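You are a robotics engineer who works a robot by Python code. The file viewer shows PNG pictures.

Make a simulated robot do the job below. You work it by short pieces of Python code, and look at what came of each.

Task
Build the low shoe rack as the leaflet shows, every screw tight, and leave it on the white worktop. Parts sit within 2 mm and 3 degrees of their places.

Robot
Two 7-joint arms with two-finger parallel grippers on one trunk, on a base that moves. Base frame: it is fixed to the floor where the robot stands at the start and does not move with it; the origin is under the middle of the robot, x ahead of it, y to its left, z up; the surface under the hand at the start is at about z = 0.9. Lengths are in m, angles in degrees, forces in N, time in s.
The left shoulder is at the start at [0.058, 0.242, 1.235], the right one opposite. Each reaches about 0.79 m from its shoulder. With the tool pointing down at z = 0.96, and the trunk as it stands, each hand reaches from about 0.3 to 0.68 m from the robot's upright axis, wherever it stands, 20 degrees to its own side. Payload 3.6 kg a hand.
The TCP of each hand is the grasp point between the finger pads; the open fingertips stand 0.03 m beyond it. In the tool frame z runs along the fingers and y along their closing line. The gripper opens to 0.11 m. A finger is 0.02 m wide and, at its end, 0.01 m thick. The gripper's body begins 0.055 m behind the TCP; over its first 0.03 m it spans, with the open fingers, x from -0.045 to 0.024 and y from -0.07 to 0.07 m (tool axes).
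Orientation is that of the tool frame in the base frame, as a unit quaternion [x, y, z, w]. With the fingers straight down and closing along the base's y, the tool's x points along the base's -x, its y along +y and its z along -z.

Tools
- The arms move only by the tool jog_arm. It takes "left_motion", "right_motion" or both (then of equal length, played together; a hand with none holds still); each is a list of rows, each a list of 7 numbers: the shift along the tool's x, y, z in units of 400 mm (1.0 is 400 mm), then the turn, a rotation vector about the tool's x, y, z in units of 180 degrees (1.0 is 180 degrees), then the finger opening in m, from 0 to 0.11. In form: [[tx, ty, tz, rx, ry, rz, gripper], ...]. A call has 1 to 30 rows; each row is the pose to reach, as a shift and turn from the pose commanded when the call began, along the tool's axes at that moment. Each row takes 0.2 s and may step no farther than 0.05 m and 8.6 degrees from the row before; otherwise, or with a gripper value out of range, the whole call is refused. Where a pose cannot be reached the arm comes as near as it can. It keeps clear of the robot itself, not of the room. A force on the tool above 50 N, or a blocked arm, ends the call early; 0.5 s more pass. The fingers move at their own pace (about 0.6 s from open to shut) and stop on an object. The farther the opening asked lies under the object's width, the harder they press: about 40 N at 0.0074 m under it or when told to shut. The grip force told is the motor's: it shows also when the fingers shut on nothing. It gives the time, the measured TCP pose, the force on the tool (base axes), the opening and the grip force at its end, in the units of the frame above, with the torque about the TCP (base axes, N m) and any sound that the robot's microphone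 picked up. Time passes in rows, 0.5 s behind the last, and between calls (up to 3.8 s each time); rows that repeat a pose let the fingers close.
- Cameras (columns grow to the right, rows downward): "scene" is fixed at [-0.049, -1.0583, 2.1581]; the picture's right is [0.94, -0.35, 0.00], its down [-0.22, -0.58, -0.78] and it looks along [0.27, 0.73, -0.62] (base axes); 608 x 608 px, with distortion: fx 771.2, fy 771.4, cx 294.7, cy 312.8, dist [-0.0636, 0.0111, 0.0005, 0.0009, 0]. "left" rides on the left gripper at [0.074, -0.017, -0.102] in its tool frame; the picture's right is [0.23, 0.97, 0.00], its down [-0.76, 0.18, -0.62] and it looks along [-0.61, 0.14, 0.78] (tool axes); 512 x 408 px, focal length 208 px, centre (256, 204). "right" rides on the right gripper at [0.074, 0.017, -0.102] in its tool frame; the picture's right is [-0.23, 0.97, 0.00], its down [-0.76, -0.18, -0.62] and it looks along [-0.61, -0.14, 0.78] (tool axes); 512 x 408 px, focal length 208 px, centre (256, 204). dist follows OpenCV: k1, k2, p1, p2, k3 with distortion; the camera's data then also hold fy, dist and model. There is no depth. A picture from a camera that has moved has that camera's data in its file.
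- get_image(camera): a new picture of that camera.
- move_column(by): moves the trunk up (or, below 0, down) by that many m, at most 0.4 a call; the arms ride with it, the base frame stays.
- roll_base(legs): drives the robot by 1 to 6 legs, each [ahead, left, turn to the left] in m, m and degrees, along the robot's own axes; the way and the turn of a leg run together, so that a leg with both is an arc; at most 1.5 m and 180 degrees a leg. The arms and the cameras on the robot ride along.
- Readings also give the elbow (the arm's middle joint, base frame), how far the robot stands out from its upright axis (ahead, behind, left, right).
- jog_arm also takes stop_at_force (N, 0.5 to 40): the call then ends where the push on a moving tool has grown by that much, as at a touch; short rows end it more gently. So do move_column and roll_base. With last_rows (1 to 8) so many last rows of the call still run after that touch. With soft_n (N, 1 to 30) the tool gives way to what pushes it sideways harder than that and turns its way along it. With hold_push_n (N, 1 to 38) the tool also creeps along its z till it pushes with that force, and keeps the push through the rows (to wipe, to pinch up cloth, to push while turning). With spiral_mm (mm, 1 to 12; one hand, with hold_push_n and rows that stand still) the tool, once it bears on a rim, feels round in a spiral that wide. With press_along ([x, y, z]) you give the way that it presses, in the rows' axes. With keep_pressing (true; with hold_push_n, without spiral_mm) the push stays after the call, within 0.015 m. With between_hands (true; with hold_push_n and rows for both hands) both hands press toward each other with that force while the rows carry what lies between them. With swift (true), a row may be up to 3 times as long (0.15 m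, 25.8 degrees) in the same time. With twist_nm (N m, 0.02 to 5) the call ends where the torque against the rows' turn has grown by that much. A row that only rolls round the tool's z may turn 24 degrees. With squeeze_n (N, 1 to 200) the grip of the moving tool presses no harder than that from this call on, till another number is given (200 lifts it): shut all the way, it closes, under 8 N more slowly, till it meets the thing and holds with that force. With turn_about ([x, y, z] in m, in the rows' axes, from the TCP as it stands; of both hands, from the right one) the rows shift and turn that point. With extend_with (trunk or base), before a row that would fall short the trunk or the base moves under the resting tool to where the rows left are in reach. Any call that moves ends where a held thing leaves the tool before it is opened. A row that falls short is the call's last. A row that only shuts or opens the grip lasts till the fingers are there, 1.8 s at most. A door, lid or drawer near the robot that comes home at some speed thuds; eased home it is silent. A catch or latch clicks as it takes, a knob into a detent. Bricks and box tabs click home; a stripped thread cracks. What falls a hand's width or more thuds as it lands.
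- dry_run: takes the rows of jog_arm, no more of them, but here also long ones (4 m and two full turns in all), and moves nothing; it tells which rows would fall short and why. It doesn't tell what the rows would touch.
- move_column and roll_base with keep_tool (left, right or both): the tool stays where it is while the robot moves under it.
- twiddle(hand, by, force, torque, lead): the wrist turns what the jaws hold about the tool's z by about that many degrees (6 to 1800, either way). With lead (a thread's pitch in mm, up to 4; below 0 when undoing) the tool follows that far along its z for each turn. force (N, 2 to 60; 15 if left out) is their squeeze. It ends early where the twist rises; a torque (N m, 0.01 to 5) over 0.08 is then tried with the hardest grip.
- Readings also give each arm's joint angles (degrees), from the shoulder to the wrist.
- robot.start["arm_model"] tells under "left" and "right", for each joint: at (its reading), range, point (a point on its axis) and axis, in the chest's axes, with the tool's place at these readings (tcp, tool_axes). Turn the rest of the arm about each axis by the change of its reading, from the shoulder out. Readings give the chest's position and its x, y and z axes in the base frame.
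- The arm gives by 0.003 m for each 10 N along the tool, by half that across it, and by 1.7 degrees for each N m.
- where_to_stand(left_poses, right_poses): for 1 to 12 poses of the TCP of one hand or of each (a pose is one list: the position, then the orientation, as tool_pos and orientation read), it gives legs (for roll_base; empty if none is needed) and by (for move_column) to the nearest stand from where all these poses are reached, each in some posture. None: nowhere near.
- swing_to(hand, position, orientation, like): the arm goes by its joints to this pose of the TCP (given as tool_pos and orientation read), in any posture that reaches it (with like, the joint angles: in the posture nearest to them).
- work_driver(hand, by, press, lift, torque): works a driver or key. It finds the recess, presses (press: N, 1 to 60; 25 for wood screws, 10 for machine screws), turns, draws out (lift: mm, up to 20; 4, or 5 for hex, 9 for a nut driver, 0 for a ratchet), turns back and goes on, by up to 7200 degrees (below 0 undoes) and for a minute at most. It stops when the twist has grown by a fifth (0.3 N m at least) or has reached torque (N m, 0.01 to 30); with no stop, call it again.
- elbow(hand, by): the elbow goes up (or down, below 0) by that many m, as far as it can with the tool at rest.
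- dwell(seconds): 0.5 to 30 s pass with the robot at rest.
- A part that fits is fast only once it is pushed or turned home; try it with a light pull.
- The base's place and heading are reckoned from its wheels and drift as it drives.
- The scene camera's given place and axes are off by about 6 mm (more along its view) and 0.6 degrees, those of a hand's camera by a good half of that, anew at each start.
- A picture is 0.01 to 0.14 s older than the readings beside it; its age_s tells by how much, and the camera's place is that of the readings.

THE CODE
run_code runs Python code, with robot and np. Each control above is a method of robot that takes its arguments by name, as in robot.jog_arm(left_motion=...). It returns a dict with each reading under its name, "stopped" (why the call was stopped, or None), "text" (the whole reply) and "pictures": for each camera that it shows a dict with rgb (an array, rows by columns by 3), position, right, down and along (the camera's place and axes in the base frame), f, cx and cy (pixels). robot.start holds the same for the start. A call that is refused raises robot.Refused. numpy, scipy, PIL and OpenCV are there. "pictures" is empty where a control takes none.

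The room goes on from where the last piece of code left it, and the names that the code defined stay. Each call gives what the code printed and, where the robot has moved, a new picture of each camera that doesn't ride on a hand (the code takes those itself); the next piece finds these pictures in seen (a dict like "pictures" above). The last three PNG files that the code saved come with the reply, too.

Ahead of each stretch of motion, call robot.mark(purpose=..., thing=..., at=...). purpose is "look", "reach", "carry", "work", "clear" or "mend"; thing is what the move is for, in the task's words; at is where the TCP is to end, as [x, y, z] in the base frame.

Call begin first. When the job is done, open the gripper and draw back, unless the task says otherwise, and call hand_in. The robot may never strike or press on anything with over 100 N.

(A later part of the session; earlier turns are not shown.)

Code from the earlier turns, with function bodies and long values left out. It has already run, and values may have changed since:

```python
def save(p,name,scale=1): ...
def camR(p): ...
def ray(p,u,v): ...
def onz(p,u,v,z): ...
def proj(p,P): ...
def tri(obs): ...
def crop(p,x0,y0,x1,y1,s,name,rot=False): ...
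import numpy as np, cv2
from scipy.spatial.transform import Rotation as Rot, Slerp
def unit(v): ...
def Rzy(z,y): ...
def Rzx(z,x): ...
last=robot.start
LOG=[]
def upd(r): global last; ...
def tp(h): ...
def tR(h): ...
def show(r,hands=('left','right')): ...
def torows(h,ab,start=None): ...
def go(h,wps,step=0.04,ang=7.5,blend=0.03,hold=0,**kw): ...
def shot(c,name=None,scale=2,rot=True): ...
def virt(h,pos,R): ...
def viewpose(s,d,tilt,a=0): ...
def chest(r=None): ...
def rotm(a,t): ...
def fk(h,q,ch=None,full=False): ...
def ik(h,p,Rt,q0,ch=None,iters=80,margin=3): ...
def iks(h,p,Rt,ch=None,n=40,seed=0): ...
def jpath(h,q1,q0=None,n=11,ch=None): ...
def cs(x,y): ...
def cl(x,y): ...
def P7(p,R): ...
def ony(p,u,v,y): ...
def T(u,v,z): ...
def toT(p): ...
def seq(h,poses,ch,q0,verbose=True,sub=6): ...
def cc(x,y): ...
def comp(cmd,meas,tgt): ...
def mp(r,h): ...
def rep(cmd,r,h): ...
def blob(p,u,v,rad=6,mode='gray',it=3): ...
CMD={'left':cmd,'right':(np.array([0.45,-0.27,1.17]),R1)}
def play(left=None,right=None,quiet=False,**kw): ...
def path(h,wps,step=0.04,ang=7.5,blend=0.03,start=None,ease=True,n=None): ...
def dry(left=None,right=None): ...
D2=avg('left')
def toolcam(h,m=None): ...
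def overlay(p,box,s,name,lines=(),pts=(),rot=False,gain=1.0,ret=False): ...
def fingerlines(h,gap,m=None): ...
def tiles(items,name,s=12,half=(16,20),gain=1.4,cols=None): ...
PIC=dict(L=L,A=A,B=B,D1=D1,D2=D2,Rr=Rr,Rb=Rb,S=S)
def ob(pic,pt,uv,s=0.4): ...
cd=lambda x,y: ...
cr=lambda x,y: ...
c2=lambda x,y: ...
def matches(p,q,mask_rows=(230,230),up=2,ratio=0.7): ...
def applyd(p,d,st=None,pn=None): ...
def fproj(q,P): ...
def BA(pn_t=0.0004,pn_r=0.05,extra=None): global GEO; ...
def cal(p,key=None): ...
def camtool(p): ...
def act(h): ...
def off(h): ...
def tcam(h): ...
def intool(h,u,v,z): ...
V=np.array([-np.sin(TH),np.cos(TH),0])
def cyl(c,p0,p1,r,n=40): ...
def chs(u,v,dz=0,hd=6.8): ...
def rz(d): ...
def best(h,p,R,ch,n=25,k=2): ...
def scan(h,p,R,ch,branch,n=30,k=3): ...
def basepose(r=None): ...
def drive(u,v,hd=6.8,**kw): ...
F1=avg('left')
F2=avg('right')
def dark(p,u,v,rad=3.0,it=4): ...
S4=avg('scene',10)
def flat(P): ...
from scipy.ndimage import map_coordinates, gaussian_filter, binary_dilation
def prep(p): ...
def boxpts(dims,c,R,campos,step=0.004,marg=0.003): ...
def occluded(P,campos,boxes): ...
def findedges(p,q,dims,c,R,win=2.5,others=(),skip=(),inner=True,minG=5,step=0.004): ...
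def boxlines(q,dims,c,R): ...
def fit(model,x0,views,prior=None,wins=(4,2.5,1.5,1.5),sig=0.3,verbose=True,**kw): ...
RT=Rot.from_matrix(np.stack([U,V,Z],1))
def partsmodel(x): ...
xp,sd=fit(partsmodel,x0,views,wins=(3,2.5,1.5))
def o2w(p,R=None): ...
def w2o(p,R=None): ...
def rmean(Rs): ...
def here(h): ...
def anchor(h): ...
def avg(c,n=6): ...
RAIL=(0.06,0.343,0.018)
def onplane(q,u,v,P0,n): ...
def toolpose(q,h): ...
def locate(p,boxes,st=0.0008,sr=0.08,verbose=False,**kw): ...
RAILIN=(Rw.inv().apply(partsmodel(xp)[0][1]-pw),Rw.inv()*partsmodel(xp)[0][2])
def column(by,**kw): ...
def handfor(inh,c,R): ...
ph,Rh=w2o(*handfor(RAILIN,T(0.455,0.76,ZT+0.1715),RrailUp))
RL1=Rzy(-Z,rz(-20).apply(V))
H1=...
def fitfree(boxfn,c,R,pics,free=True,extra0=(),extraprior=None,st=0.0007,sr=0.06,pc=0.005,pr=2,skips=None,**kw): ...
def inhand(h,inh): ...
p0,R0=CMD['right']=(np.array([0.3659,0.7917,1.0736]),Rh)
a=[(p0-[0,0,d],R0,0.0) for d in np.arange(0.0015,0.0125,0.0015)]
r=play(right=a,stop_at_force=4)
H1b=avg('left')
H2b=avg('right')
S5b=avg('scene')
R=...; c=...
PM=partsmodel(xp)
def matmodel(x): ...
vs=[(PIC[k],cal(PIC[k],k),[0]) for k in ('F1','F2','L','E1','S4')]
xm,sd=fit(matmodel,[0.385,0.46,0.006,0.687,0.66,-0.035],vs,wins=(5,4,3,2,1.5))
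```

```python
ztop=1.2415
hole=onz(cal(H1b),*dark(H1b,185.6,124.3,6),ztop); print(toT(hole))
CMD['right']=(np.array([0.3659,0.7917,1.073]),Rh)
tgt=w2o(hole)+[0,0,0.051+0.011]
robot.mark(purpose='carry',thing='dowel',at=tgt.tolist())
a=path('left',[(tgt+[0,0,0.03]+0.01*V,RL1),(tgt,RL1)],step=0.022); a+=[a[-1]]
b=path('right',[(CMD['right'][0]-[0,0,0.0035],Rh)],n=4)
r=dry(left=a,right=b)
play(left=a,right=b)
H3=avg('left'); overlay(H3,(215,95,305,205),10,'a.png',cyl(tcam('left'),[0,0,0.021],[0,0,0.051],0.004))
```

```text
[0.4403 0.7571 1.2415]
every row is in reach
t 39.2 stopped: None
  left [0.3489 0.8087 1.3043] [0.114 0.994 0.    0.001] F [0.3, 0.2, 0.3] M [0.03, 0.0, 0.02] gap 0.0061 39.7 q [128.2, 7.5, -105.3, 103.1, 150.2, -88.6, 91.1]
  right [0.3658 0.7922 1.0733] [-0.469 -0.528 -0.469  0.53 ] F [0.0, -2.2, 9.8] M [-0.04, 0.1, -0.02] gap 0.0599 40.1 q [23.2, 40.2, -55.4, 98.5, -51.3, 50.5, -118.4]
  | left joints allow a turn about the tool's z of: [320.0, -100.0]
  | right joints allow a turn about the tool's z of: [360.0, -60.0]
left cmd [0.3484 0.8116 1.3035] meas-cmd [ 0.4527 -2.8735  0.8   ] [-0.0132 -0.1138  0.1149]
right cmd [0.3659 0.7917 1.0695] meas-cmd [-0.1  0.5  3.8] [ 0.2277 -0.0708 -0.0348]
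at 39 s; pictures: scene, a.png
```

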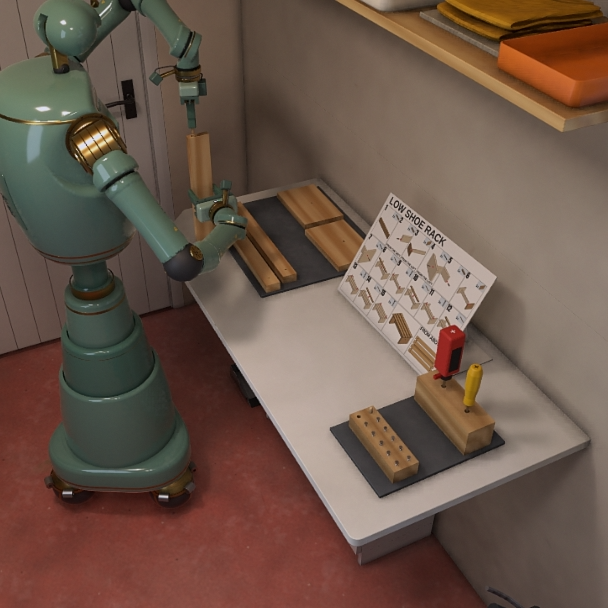

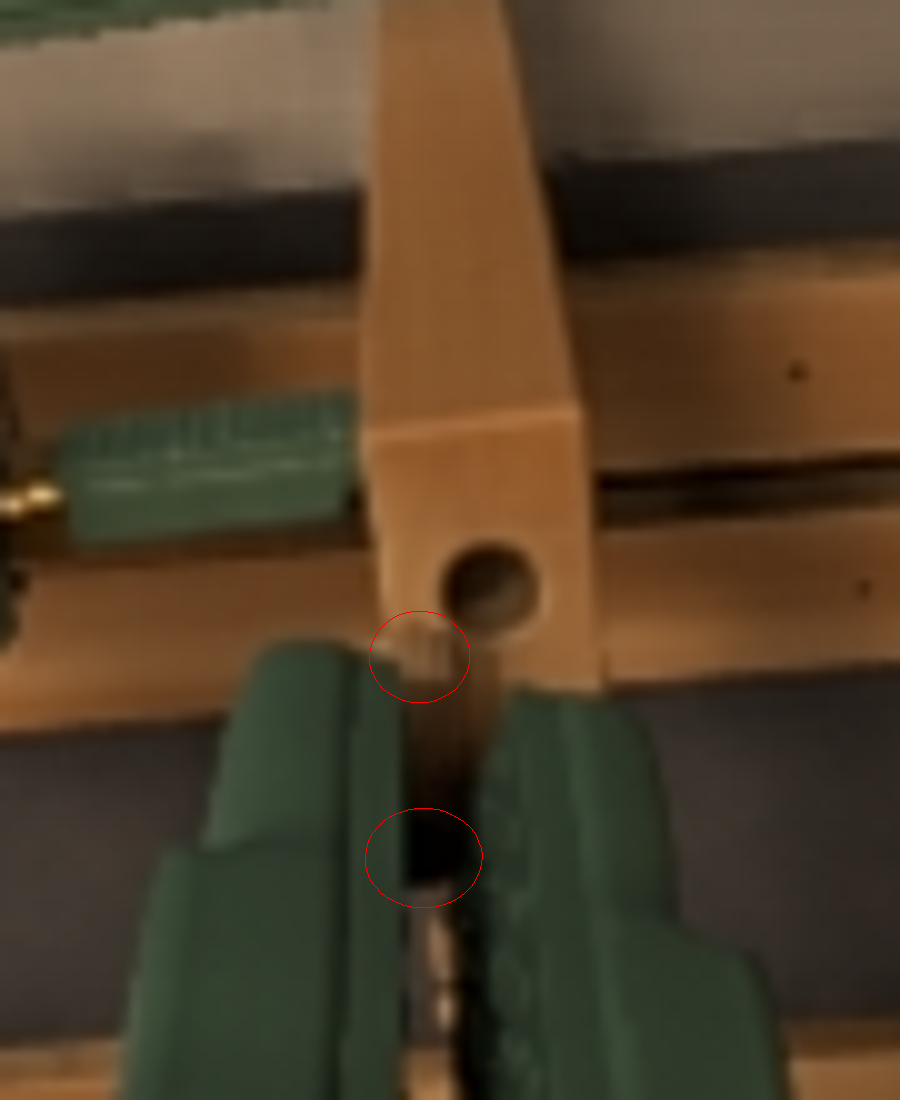

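```python
def ring(p,u,v,r0,n=24,sgn=1,span=2.5):
    """sub-pixel centre of a dark hole's rim (ellipse fit)"""
    im=prep(p)['_im'][...,0]; P=[]
    for it in range(2):
        P=[]
        for t in np.linspace(0,2*np.pi,n,endpoint=False):
            s=np.arange(max(0.3,r0-span),r0+span,0.2); xy=np.c_[u-0.5+s*np.cos(t),v-0.5+s*np.sin(t)]
            pr=map_coordinates(im,xy.T[::-1],order=1); g=sgn*(pr[4:]-pr[:-4]); ss=s[2:-2]; w=np.clip(g-0.6*g.max(),0,None)
            if g.max()>2: e=(w*ss).sum()/w.sum(); P.append([u+e*np.cos(t),v+e*np.sin(t)])
        (cx,cy),(a,b),an=cv2.fitEllipse(np.array(P,np.float32)); u,v=cx,cy
    return (u,v),(a,b)
uv,ab_=ring(H3,264,154,4.8); print(uv,ab_)
for z in (0.058,0.060,0.062,0.064): print(z,intool('left',*uv,z)*1000)
H4=avg('right'); S6=avg('scene')
c,R=inhand('right',RAILIN)
c,R,ex,Q=fitfree(lambda c,R,e:[((0.06,0.343,0.018),c,R)],c,R,[H3,H4,S6],wins=(5,3,2,1.5),st=0.0015)
print(toT(c),toT(R.as_matrix().T))
pw,Rw=toolpose(Q[0],'left'); print('hole in tool',Rw.inv().apply(c+R.apply([-0.015,0.1715,0])-pw)*1000, 'axis',Rw.inv().apply(R.apply([0,-1,0])))
print(act('left')[0],tp('left'),CMD['left'][0],fk('left',last['left_joint angles'])[0])
for r_,p in ((LOG[-4],H1),):
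    print(camtool(p)[0],r_['left_tool_pos'],fk('left',r_['left_joint angles'],chest(r_))[0])
overlay(H3,(215,55,305,205),8,'a.png',boxlines(Q[0],RAIL,c,R))
```

```text
(263.9888000488281, 153.9786834716797) (8.887603759765625, 9.920069694519043)
0.058 [ 3.7487  5.0722 58.    ]
0.06 [ 2.865   5.3673 60.    ]
0.062 [ 1.9813  5.6625 62.    ]
0.064 [ 1.0976  5.9577 64.    ]
  view 0 box 0 e2:5:+0.07 e3:3:-0.17 e4:68:-0.09 e5:49:+0.21 e8:4:+0.31 e9:4:-0.04
  view 1 box 0 e5:31:-0.04 e7:19:-0.04
  view 2 box 0 e2:13:-0.04 e4:55:-0.38 e7:38:+0.28 e9:1:+1.28 e11:4:+0.33
 shift(uvz) [ 1.642  -0.2216 -7.525 ] rot [-0.2565  0.08   -0.9714] extra [] sd [1.53 1.88 2.04] [0.1  0.11 0.81]
   pn [-1.5   1.48 -0.35] [-0.015  0.041  0.003]
   pn [ 1.07 -1.08  0.01] [ 0.02  -0.059 -0.001]
   pn [-0.04 -0.18  1.74] [ 0.008  0.001 -0.   ]
[0.4568 0.7601 1.0654] [[ 0.9998 -0.0177  0.0001]
 [-0.0001  0.0007  1.    ]
 [-0.0177 -0.9998  0.0007]]
hole in tool [ 0.3566  5.8957 66.1108] axis [ 0.0013 -0.0024  1.    ]
[0.35   0.8077 1.3034] [0.3489 0.8087 1.3043] [0.3484 0.8116 1.3035] [0.349  0.8088 1.3053]
[0.3486 0.8924 1.3849] [0.3493, 0.8926, 1.3852] [0.3488 0.8934 1.3847]
at 39 s; pictures: a.png
```

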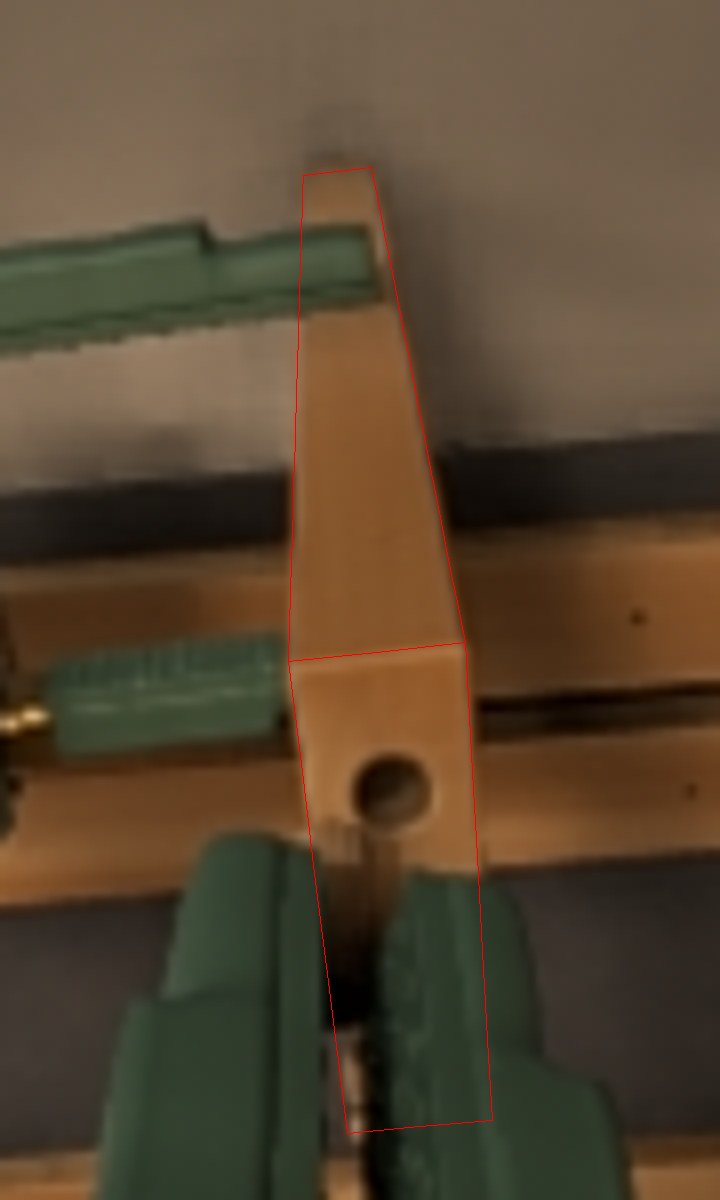

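```python
uvb,abb=ring(H1b,185.6,124.3,4.0); print(uvb,abb)
X,res=tri([(cal(H1b),*uvb),(cal(H3),*uv)]); print(toT(X),res)
cS6=cal(S6); pw,Rw=o2w(*here('left'))
ls=cyl(cS6,pw+Rw.apply([0,0,0.03]),pw+Rw.apply([0,0,0.051]),0.004)
c_,R_=inhand('right',RAILIN)
overlay(S6,(175,105,215,150),22,'a.png',ls+boxlines(cS6,RAIL,c_,R_),gain=1.3)
overlay(S6,(175,105,215,150),22,'b.png',gain=1.3)
print(proj(cS6,[c_+[0,0,0.1715],c_+[0,0,0.1725],c_+[0,0.001,0.1715]]))
```

```text
(185.72752380371094, 124.50569152832031) (6.020317554473877, 7.69411039352417)
[0.4389 0.7592 1.2471] [array([ 0., -0.]), array([-0.,  0.])]
[[196.7981 134.3375]
 [196.7705 133.9945]
 [196.7049 134.1825]]
at 39 s; pictures: a.png, b.png
```

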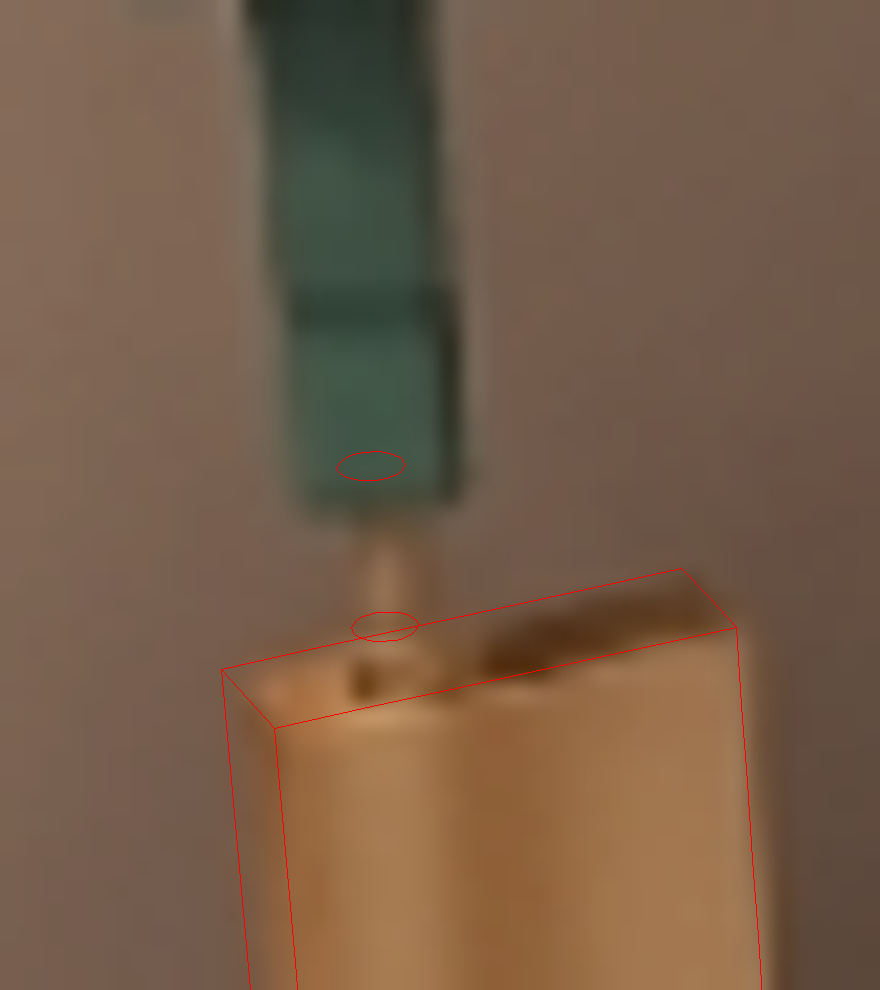

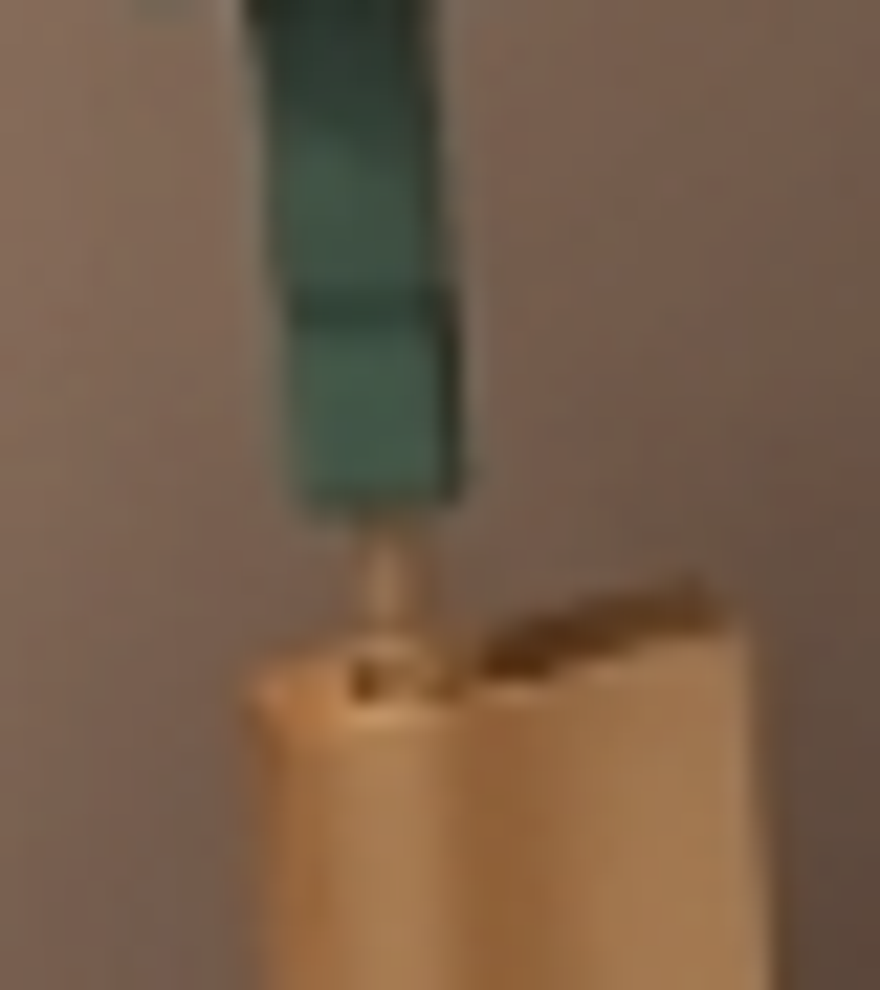

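```python
p0,R0=CMD['left']
tgt=p0+R0.apply([0.0026,0.0054,0.0062])
go('left',[(tgt,R0)],step=0.004,hold=1)
H5=avg('left'); overlay(H5,(225,115,295,195),12,'a.png',cyl(tcam('left'),[0,0,0.021],[0,0,0.051],0.004)+cyl(tcam('left'),[0,0,0.0543],[0,0,0.0543],0.004),gain=1.3)
```

```text
t 40.5 stopped: None
  left [0.3484 0.8155 1.296 ] [0.114 0.994 0.    0.001] F [0.3, 0.5, -0.6] M [0.02, -0.03, 0.01] gap 0.0061 39.8 q [127.6, 8.7, -105.9, 105.0, 148.6, -87.6, 91.2]
  | left joints allow a turn about the tool's z of: [320.0, -100.0]
left cmd [0.3471 0.8174 1.2973] meas-cmd [ 1.2509 -1.9245 -1.3   ] [-0.0132 -0.1138  0.1149]
at 41 s; pictures: scene, a.png
```

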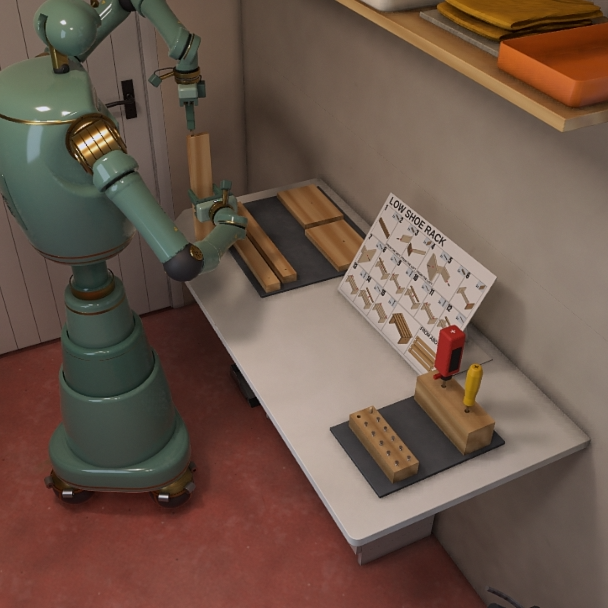

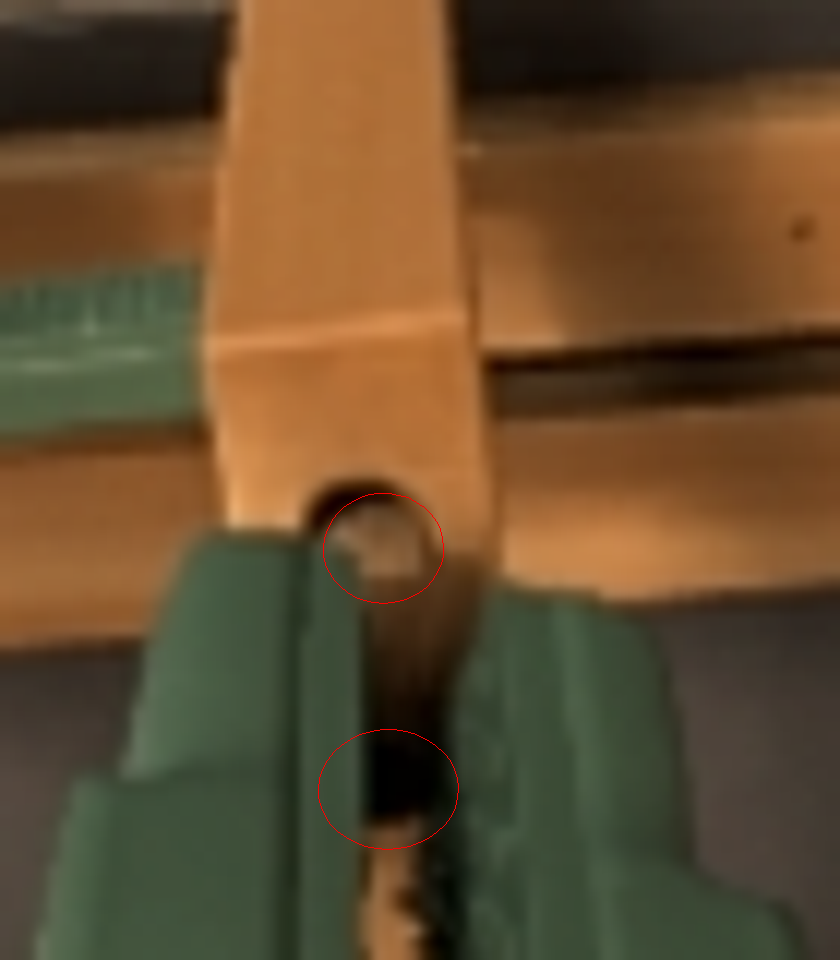

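```python
print(intool('left',255.6,159.6,0.0535)*1000)
p0,R0=CMD['left']
tgt=p0+R0.apply([-0.0005,-0.0008,0.0008])
robot.mark(purpose='work',thing='dowel',at=(tgt-[0,0,0.02]).tolist())
go('left',[(tgt,R0)],quiet=True)
r=play(left=[(tgt,R0,0.0)]*10,hold_push_n=10,spiral_mm=3); show(r,['right'])
H6=avg('left'); overlay(H6,(225,115,295,195),12,'a.png',gain=1.3)
```

```text
[-0.4519 -1.0084 53.5   ]
  CMD reset to measured
t 58.0 stopped: None
  left [0.3478 0.8138 1.2885] [0.106 0.994 0.003 0.002] F [-0.5, 2.4, 7.4] M [0.01, 0.01, 0.06] gap 0.0061 39.9 q [127.1, 7.8, -106.5, 105.0, 147.4, -86.5, 92.3]
  | left joints allow a turn about the tool's z of: [320.0, -100.0]
  | the left tool went since the first touch: [0.0002, -0.0023, -0.0026]
left cmd [0.3478 0.8138 1.2885] meas-cmd [0. 0. 0.] [0. 0. 0.]
t 58.0 stopped: None
  right [0.3657 0.7919 1.0731] [-0.466 -0.526 -0.471  0.533] F [1.1, -1.9, 9.5] M [0.36, 0.04, -0.07] gap 0.0599 40.0 q [22.9, 40.0, -55.1, 98.1, -50.9, 51.2, -119.2]
  | left joints allow a turn about the tool's z of: [320.0, -100.0]
  | the left tool went since the first touch: [0.0002, -0.0023, -0.0026]
at 58 s; pictures: scene, a.png
```

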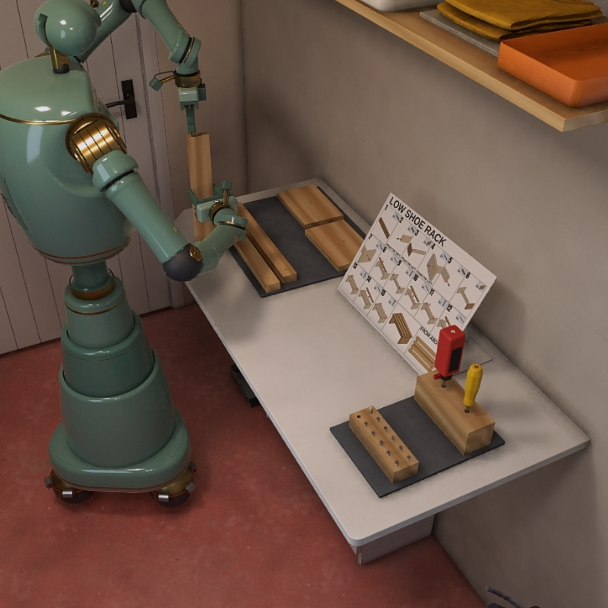

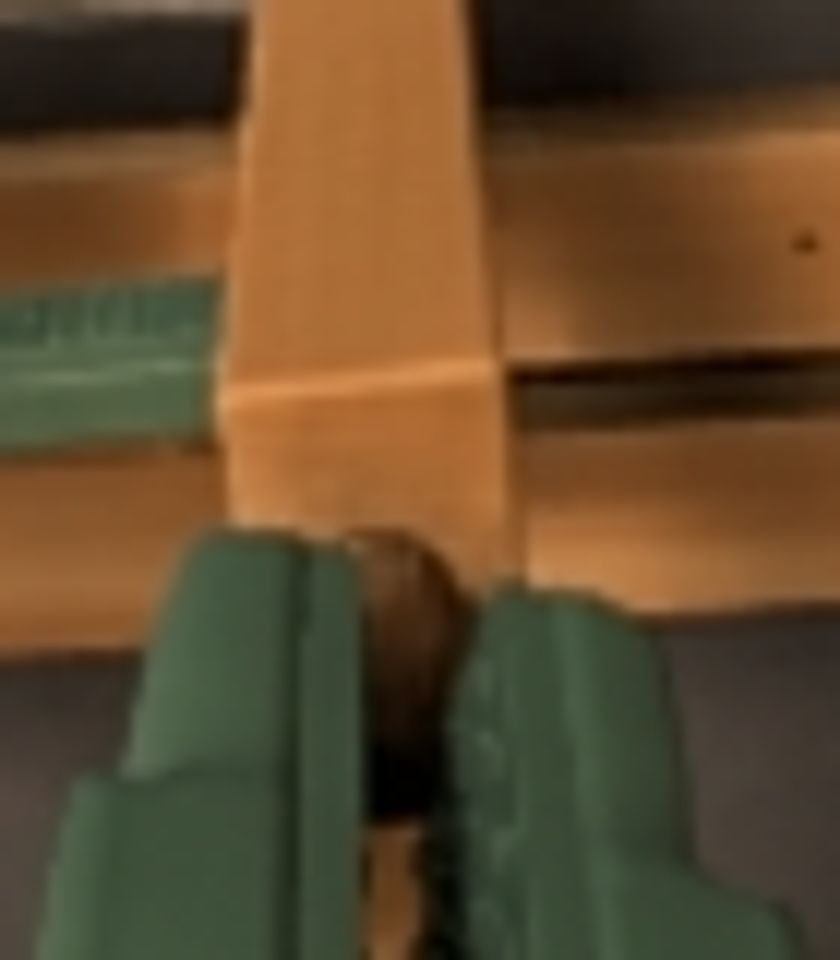

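```python
p0,R0=CMD['left']
tgt=p0+[0.0,0.0026,0]
r=play(left=[(tgt,R0,0.0)]*10,hold_push_n=18); show(r,['right'])
```

```text
CMD reset to measured
t 60.2 stopped: None
  left [0.3485 0.8146 1.2863] [0.114 0.993 0.002 0.001] F [-1.5, 0.9, 16.8] M [-0.01, 0.02, 0.03] gap 0.0061 40.5 q [126.7, 8.1, -106.5, 105.4, 146.8, -86.3, 91.5]
  | left joints allow a turn about the tool's z of: [320.0, -100.0]
left cmd [0.3485 0.8146 1.2863] meas-cmd [0. 0. 0.] [0. 0. 0.]
t 60.2 stopped: None
  right [0.3656 0.7925 1.0731] [-0.467 -0.526 -0.471  0.532] F [1.2, -0.1, 9.1] M [0.21, 0.0, -0.05] gap 0.0599 40.5 q [23.1, 40.0, -55.3, 98.2, -51.1, 50.9, -118.9]
  | left joints allow a turn about the tool's z of: [320.0, -100.0]
at 60 s; pictures: scene
```

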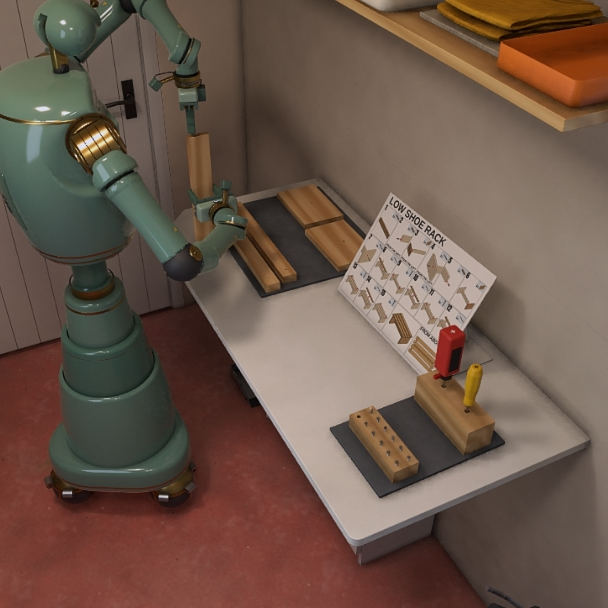

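```python
p0,R0=CMD['left']
tgt=p0+[-0.0004,0.0005,0]
r=play(left=[(tgt,R0,0.0)]*12,hold_push_n=32); show(r,['right'])
H7=avg('left'); overlay(H7,(225,125,295,205),12,'a.png',cyl(tcam('left'),[0,0,0.021],[0,0,0.051],0.004),gain=1.5)
```

```text
CMD reset to measured
t 62.8 stopped: None
  left [0.347 0.815 1.273] [0.114 0.993 0.    0.002] F [-0.1, 1.7, 34.6] M [-0.04, 0.12, -0.03] gap 0.0061 40.0 q [125.3, 8.0, -107.2, 106.2, 144.4, -84.7, 91.7]
  | left joints allow a turn about the tool's z of: [320.0, -110.0]
left cmd [0.347 0.815 1.273] meas-cmd [0. 0. 0.] [0. 0. 0.]
t 62.8 stopped: None
  right [0.3655 0.7926 1.0731] [-0.468 -0.527 -0.47   0.531] F [3.9, -0.6, 6.5] M [0.6, -0.05, 0.16] gap 0.0599 39.6 q [23.1, 39.9, -55.3, 98.1, -51.1, 51.0, -118.9]
  | left joints allow a turn about the tool's z of: [320.0, -110.0]
at 63 s; pictures: scene, a.png
```

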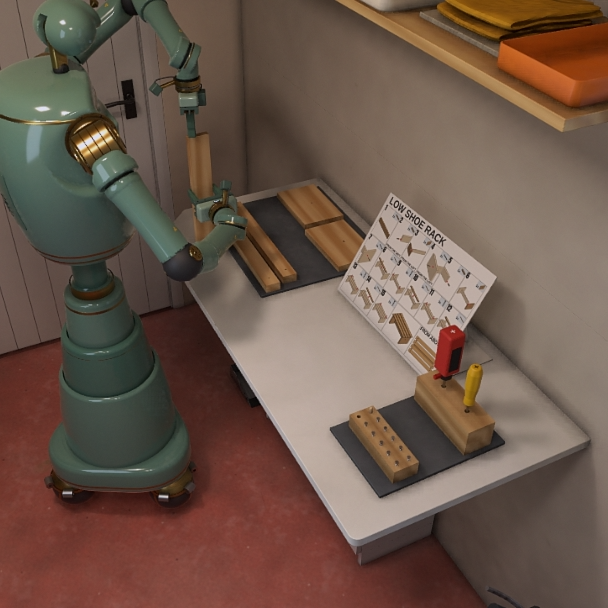

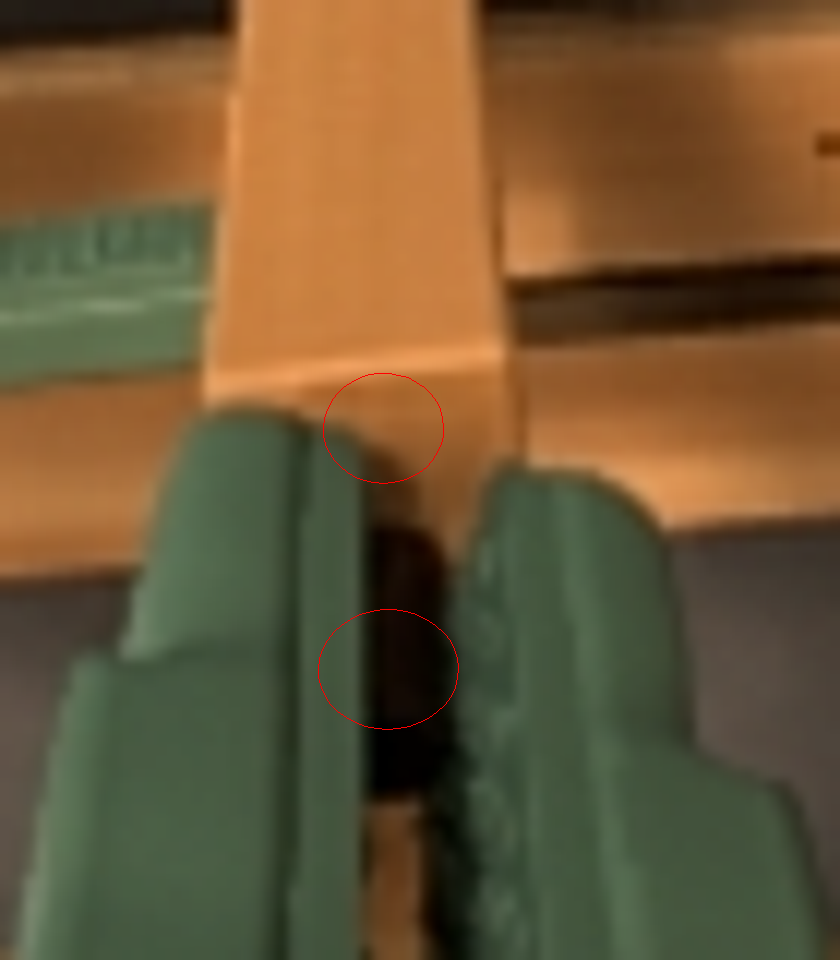

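```python
p0,R0=CMD['left']
robot.mark(purpose='clear',thing='dowel',at=(p0+[0,0,0.03]).tolist())
a=[(p0,R0,0.013),(p0+[0,0,0.002],R0,0.013),(p0+[0,0,0.008],R0,0.014),(p0+[0,0,0.018],R0,0.02),(p0+[0,0,0.028],R0,0.024),(p0+[0,0,0.033],R0,0.024)]
r=play(left=a); show(r,['right'])
H8=avg('left'); overlay(H8,(225,115,295,205),11,'a.png',gain=1.4); S7=avg('scene'); overlay(S7,(175,105,215,150),20,'b.png',gain=1.3)
```

```text
t 65.3 stopped: None
  left [0.347  0.8148 1.2953] [ 0.114  0.994  0.001 -0.001] F [0.1, 0.3, 0.8] M [0.0, -0.01, -0.01] gap 0.0235 0.0 q [127.6, 8.3, -106.0, 105.0, 148.6, -87.4, 91.4]
  | left joints allow a turn about the tool's z of: [320.0, -100.0]
left cmd [0.347 0.815 1.306] meas-cmd [  0.   -0.2 -10.7] [0.153  0.3285 0.0133]
t 65.3 stopped: None
  right [0.3656 0.7926 1.0732] [-0.467 -0.527 -0.47   0.532] F [0.6, -0.4, 8.5] M [0.13, -0.01, 0.01] gap 0.0599 39.7 q [23.2, 40.1, -55.4, 98.3, -51.2, 50.9, -118.7]
  | left joints allow a turn about the tool's z of: [320.0, -100.0]
at 65 s; pictures: scene, a.png, b.png
```

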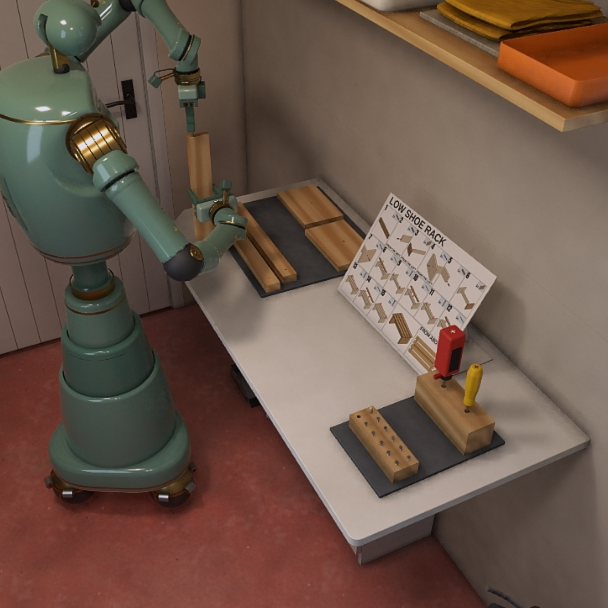

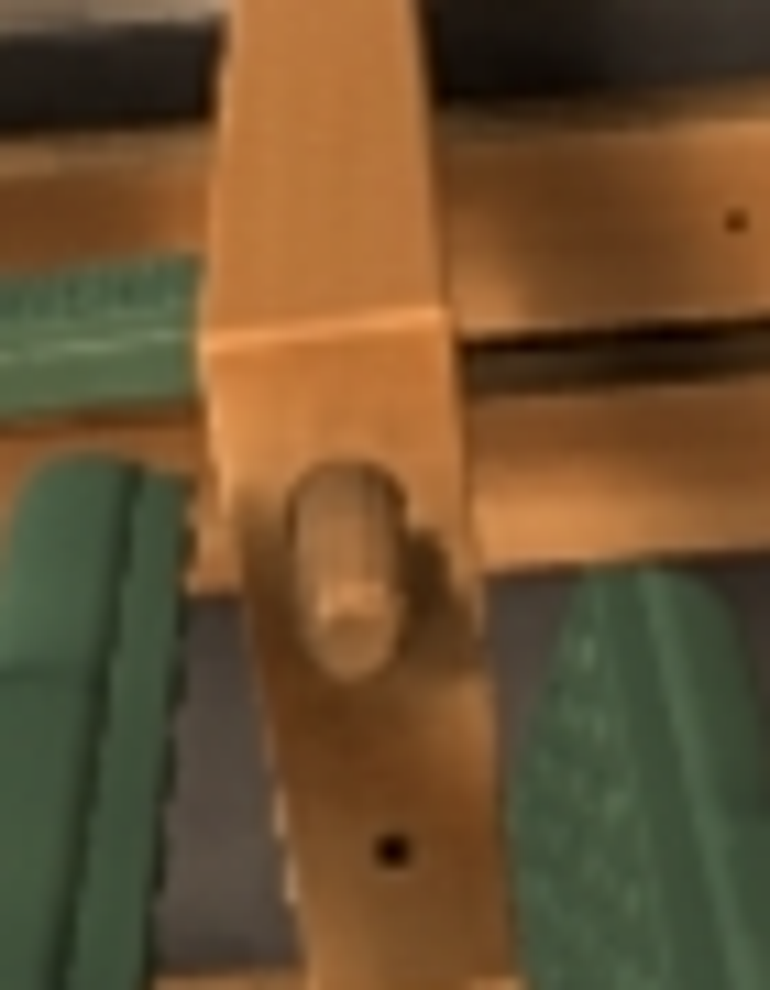

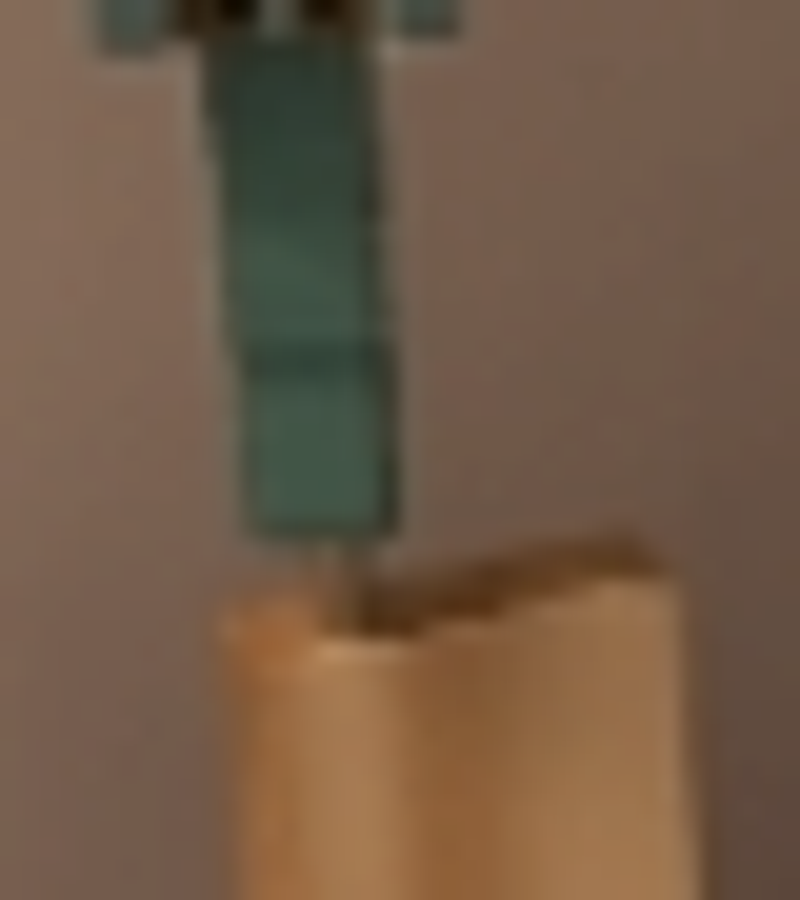

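```python
CMD['left']=(CMD['left'][0]-[0,0,0.0107],RL1)
tc=tcam('left')
base=intool('left',225+349/11,115+515/11,0.0523); print(base*1000)
pil=intool('left',*dark(H8,225+393/11,115+850/11,3.5),0.0523); print(pil*1000,np.linalg.norm(pil-base))
ls=[]
for hgt in (0.014,):
    ls+=cyl(tc,base,base-[0,0,hgt-0.001],0.004)+cyl(tc,base-[0,0,hgt],base-[0,0,hgt-1e-6],0.003)[:1]
overlay(H8,(245,150,270,185),28,'a.png',ls,gain=1.5)
for hgt in (0.010,0.012,0.014,0.016): print(hgt,proj(tc,base-[0,0,hgt]))
```

```text
[-1.578   0.1715 52.3   ]
[-30.1513  10.3759  52.3   ] 0.030340772538582358
0.01 [[256.8309 167.8331]]
0.012 [[256.8529 169.1076]]
0.014 [[256.8752 170.4077]]
0.016 [[256.8981 171.7341]]
at 65 s; pictures: a.png
```

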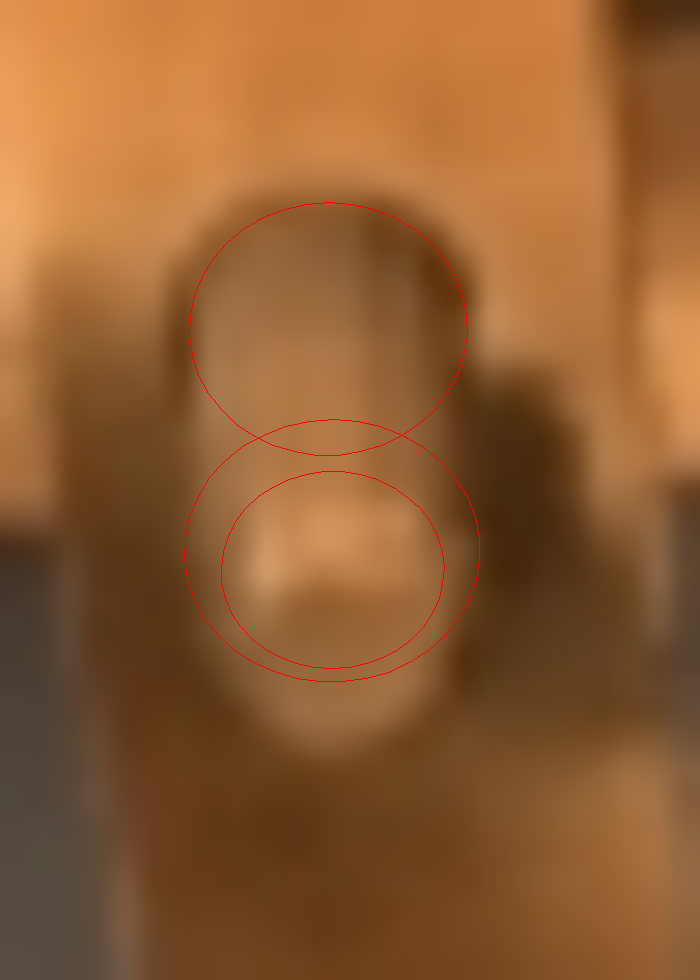

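```python
p0,R0=CMD['left']
tgt=p0+R0.apply([-0.0015,0,0.0])
robot.mark(purpose='work',thing='dowel',at=(tgt-[0,0,0.011]).tolist())
play(left=[(tgt,R0,0.0),(tgt,R0,0.0),(tgt+[0,0,-0.003],R0,0.0)],quiet=True)
tgt=CMD['left'][0]
r=play(left=[(tgt,R0,0.0)]*14,hold_push_n=35); show(r,['right']); print(here('left')[0])
```

```text
CMD reset to measured
t 69.2 stopped: None
  left [0.3492 0.8138 1.2886] [ 0.114  0.993 -0.001  0.004] F [-0.8, 1.4, 34.4] M [0.03, 0.02, -0.05] gap 0.0002 30.8 q [126.6, 8.2, -106.4, 105.2, 146.7, -86.2, 91.3]
  | left joints allow a turn about the tool's z of: [320.0, -100.0]
left cmd [0.3492 0.8138 1.2886] meas-cmd [0. 0. 0.] [0. 0. 0.]
t 69.2 stopped: None
  right [0.3655 0.792  1.0731] [-0.467 -0.527 -0.47   0.532] F [2.8, -0.8, 7.4] M [0.28, 0.03, -0.03] gap 0.0599 40.3 q [23.1, 39.9, -55.2, 98.0, -51.0, 51.3, -119.2]
  | left joints allow a turn about the tool's z of: [320.0, -100.0]
[0.3493 0.8139 1.2881]
at 69 s; pictures: scene
```

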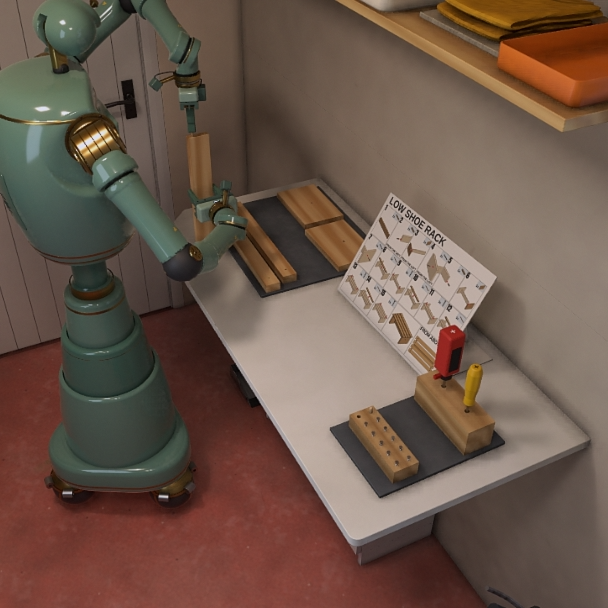

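```python
CMD['left']=(np.array([0.3492,0.8139,1.2883-0.0107]),RL1)
p0,R0=CMD['left']
r=play(left=[(p0-[0,0,d],R0,0.0) for d in (0.001,0.002,0.003,0.004,0.004,0.004,0.004)]); print(here('left')[0], fk('left',last['left_joint angles'])[0])
```

```text
t 70.7 stopped: None
  left [0.3488 0.8145 1.2857] [ 0.115  0.993 -0.001  0.004] F [0.7, 2.3, 38.7] M [0.01, 0.0, -0.06] gap 0.0002 31.1 q [126.4, 8.2, -106.5, 105.4, 146.2, -85.9, 91.5]
  | left joints allow a turn about the tool's z of: [320.0, -100.0]
left cmd [0.3492 0.8139 1.2736] meas-cmd [-0.4  0.6 12.1] [-0.1666 -0.4423 -0.0121]
[0.3486 0.8143 1.2859] [0.3484 0.8152 1.285 ]
at 71 s; pictures: scene
```

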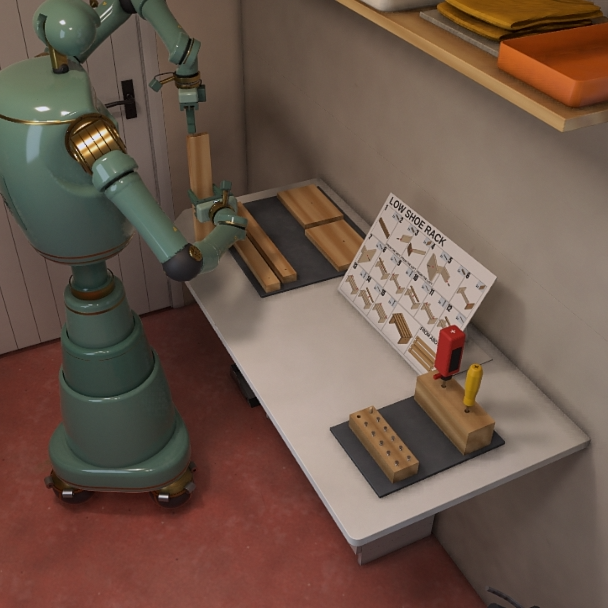

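```python
p0,R0=CMD['left']
r=play(left=[(p0-[0,0,d],R0,0.0) for d in (0.001,0.002,0.003,0.003,0.003)]); print(here('left')[0], fk('left',last['left_joint angles'])[0])
```

```text
t 71.8 stopped: None
  left [0.3472 0.8152 1.2841] [ 0.115  0.993 -0.001  0.004] F [-1.0, 3.1, 42.0] M [0.06, 0.05, -0.03] gap 0.0002 31.1 q [126.2, 8.0, -106.6, 105.4, 145.9, -85.7, 91.4]
  | left joints allow a turn about the tool's z of: [320.0, -110.0]
left cmd [0.3492 0.8139 1.2706] meas-cmd [-2.   1.3 13.5] [-0.1666 -0.4423 -0.0121]
[0.3486 0.8148 1.2839] [0.3482 0.8145 1.283 ]
at 72 s; pictures: scene
```

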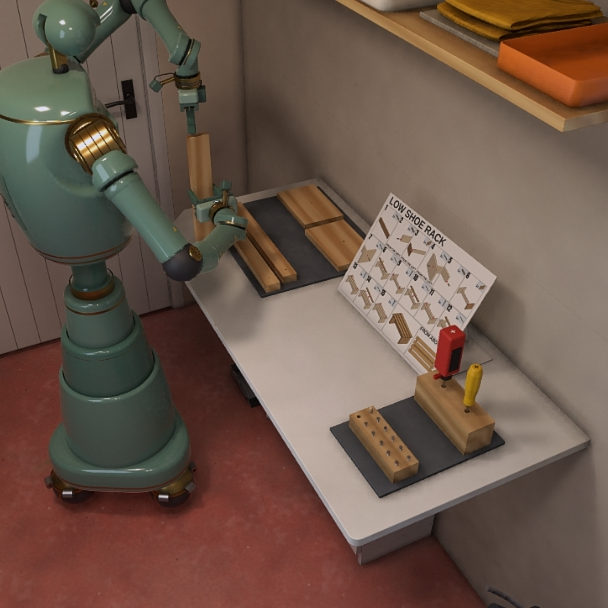

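```python
p0,R0=CMD['left']
r=play(left=[(p0-[0,0,d],R0,0.0) for d in (0.001,0.002,0.002,0.002,0.002)]); print(here('left')[0], fk('left',last['left_joint angles'])[0])
```

```text
t 72.9 stopped: None
  left [0.3472 0.8155 1.2837] [ 0.115  0.993 -0.001  0.004] F [-1.2, 1.3, 47.6] M [0.01, 0.04, -0.04] gap 0.0002 31.0 q [126.1, 8.1, -106.6, 105.4, 145.8, -85.6, 91.4]
  | left joints allow a turn about the tool's z of: [320.0, -110.0]
left cmd [0.3492 0.8139 1.2686] meas-cmd [-2.   1.6 15.1] [-0.1666 -0.4423 -0.0121]
[0.3486 0.8151 1.2835] [0.3477 0.8135 1.2842]
at 73 s; pictures: scene
```

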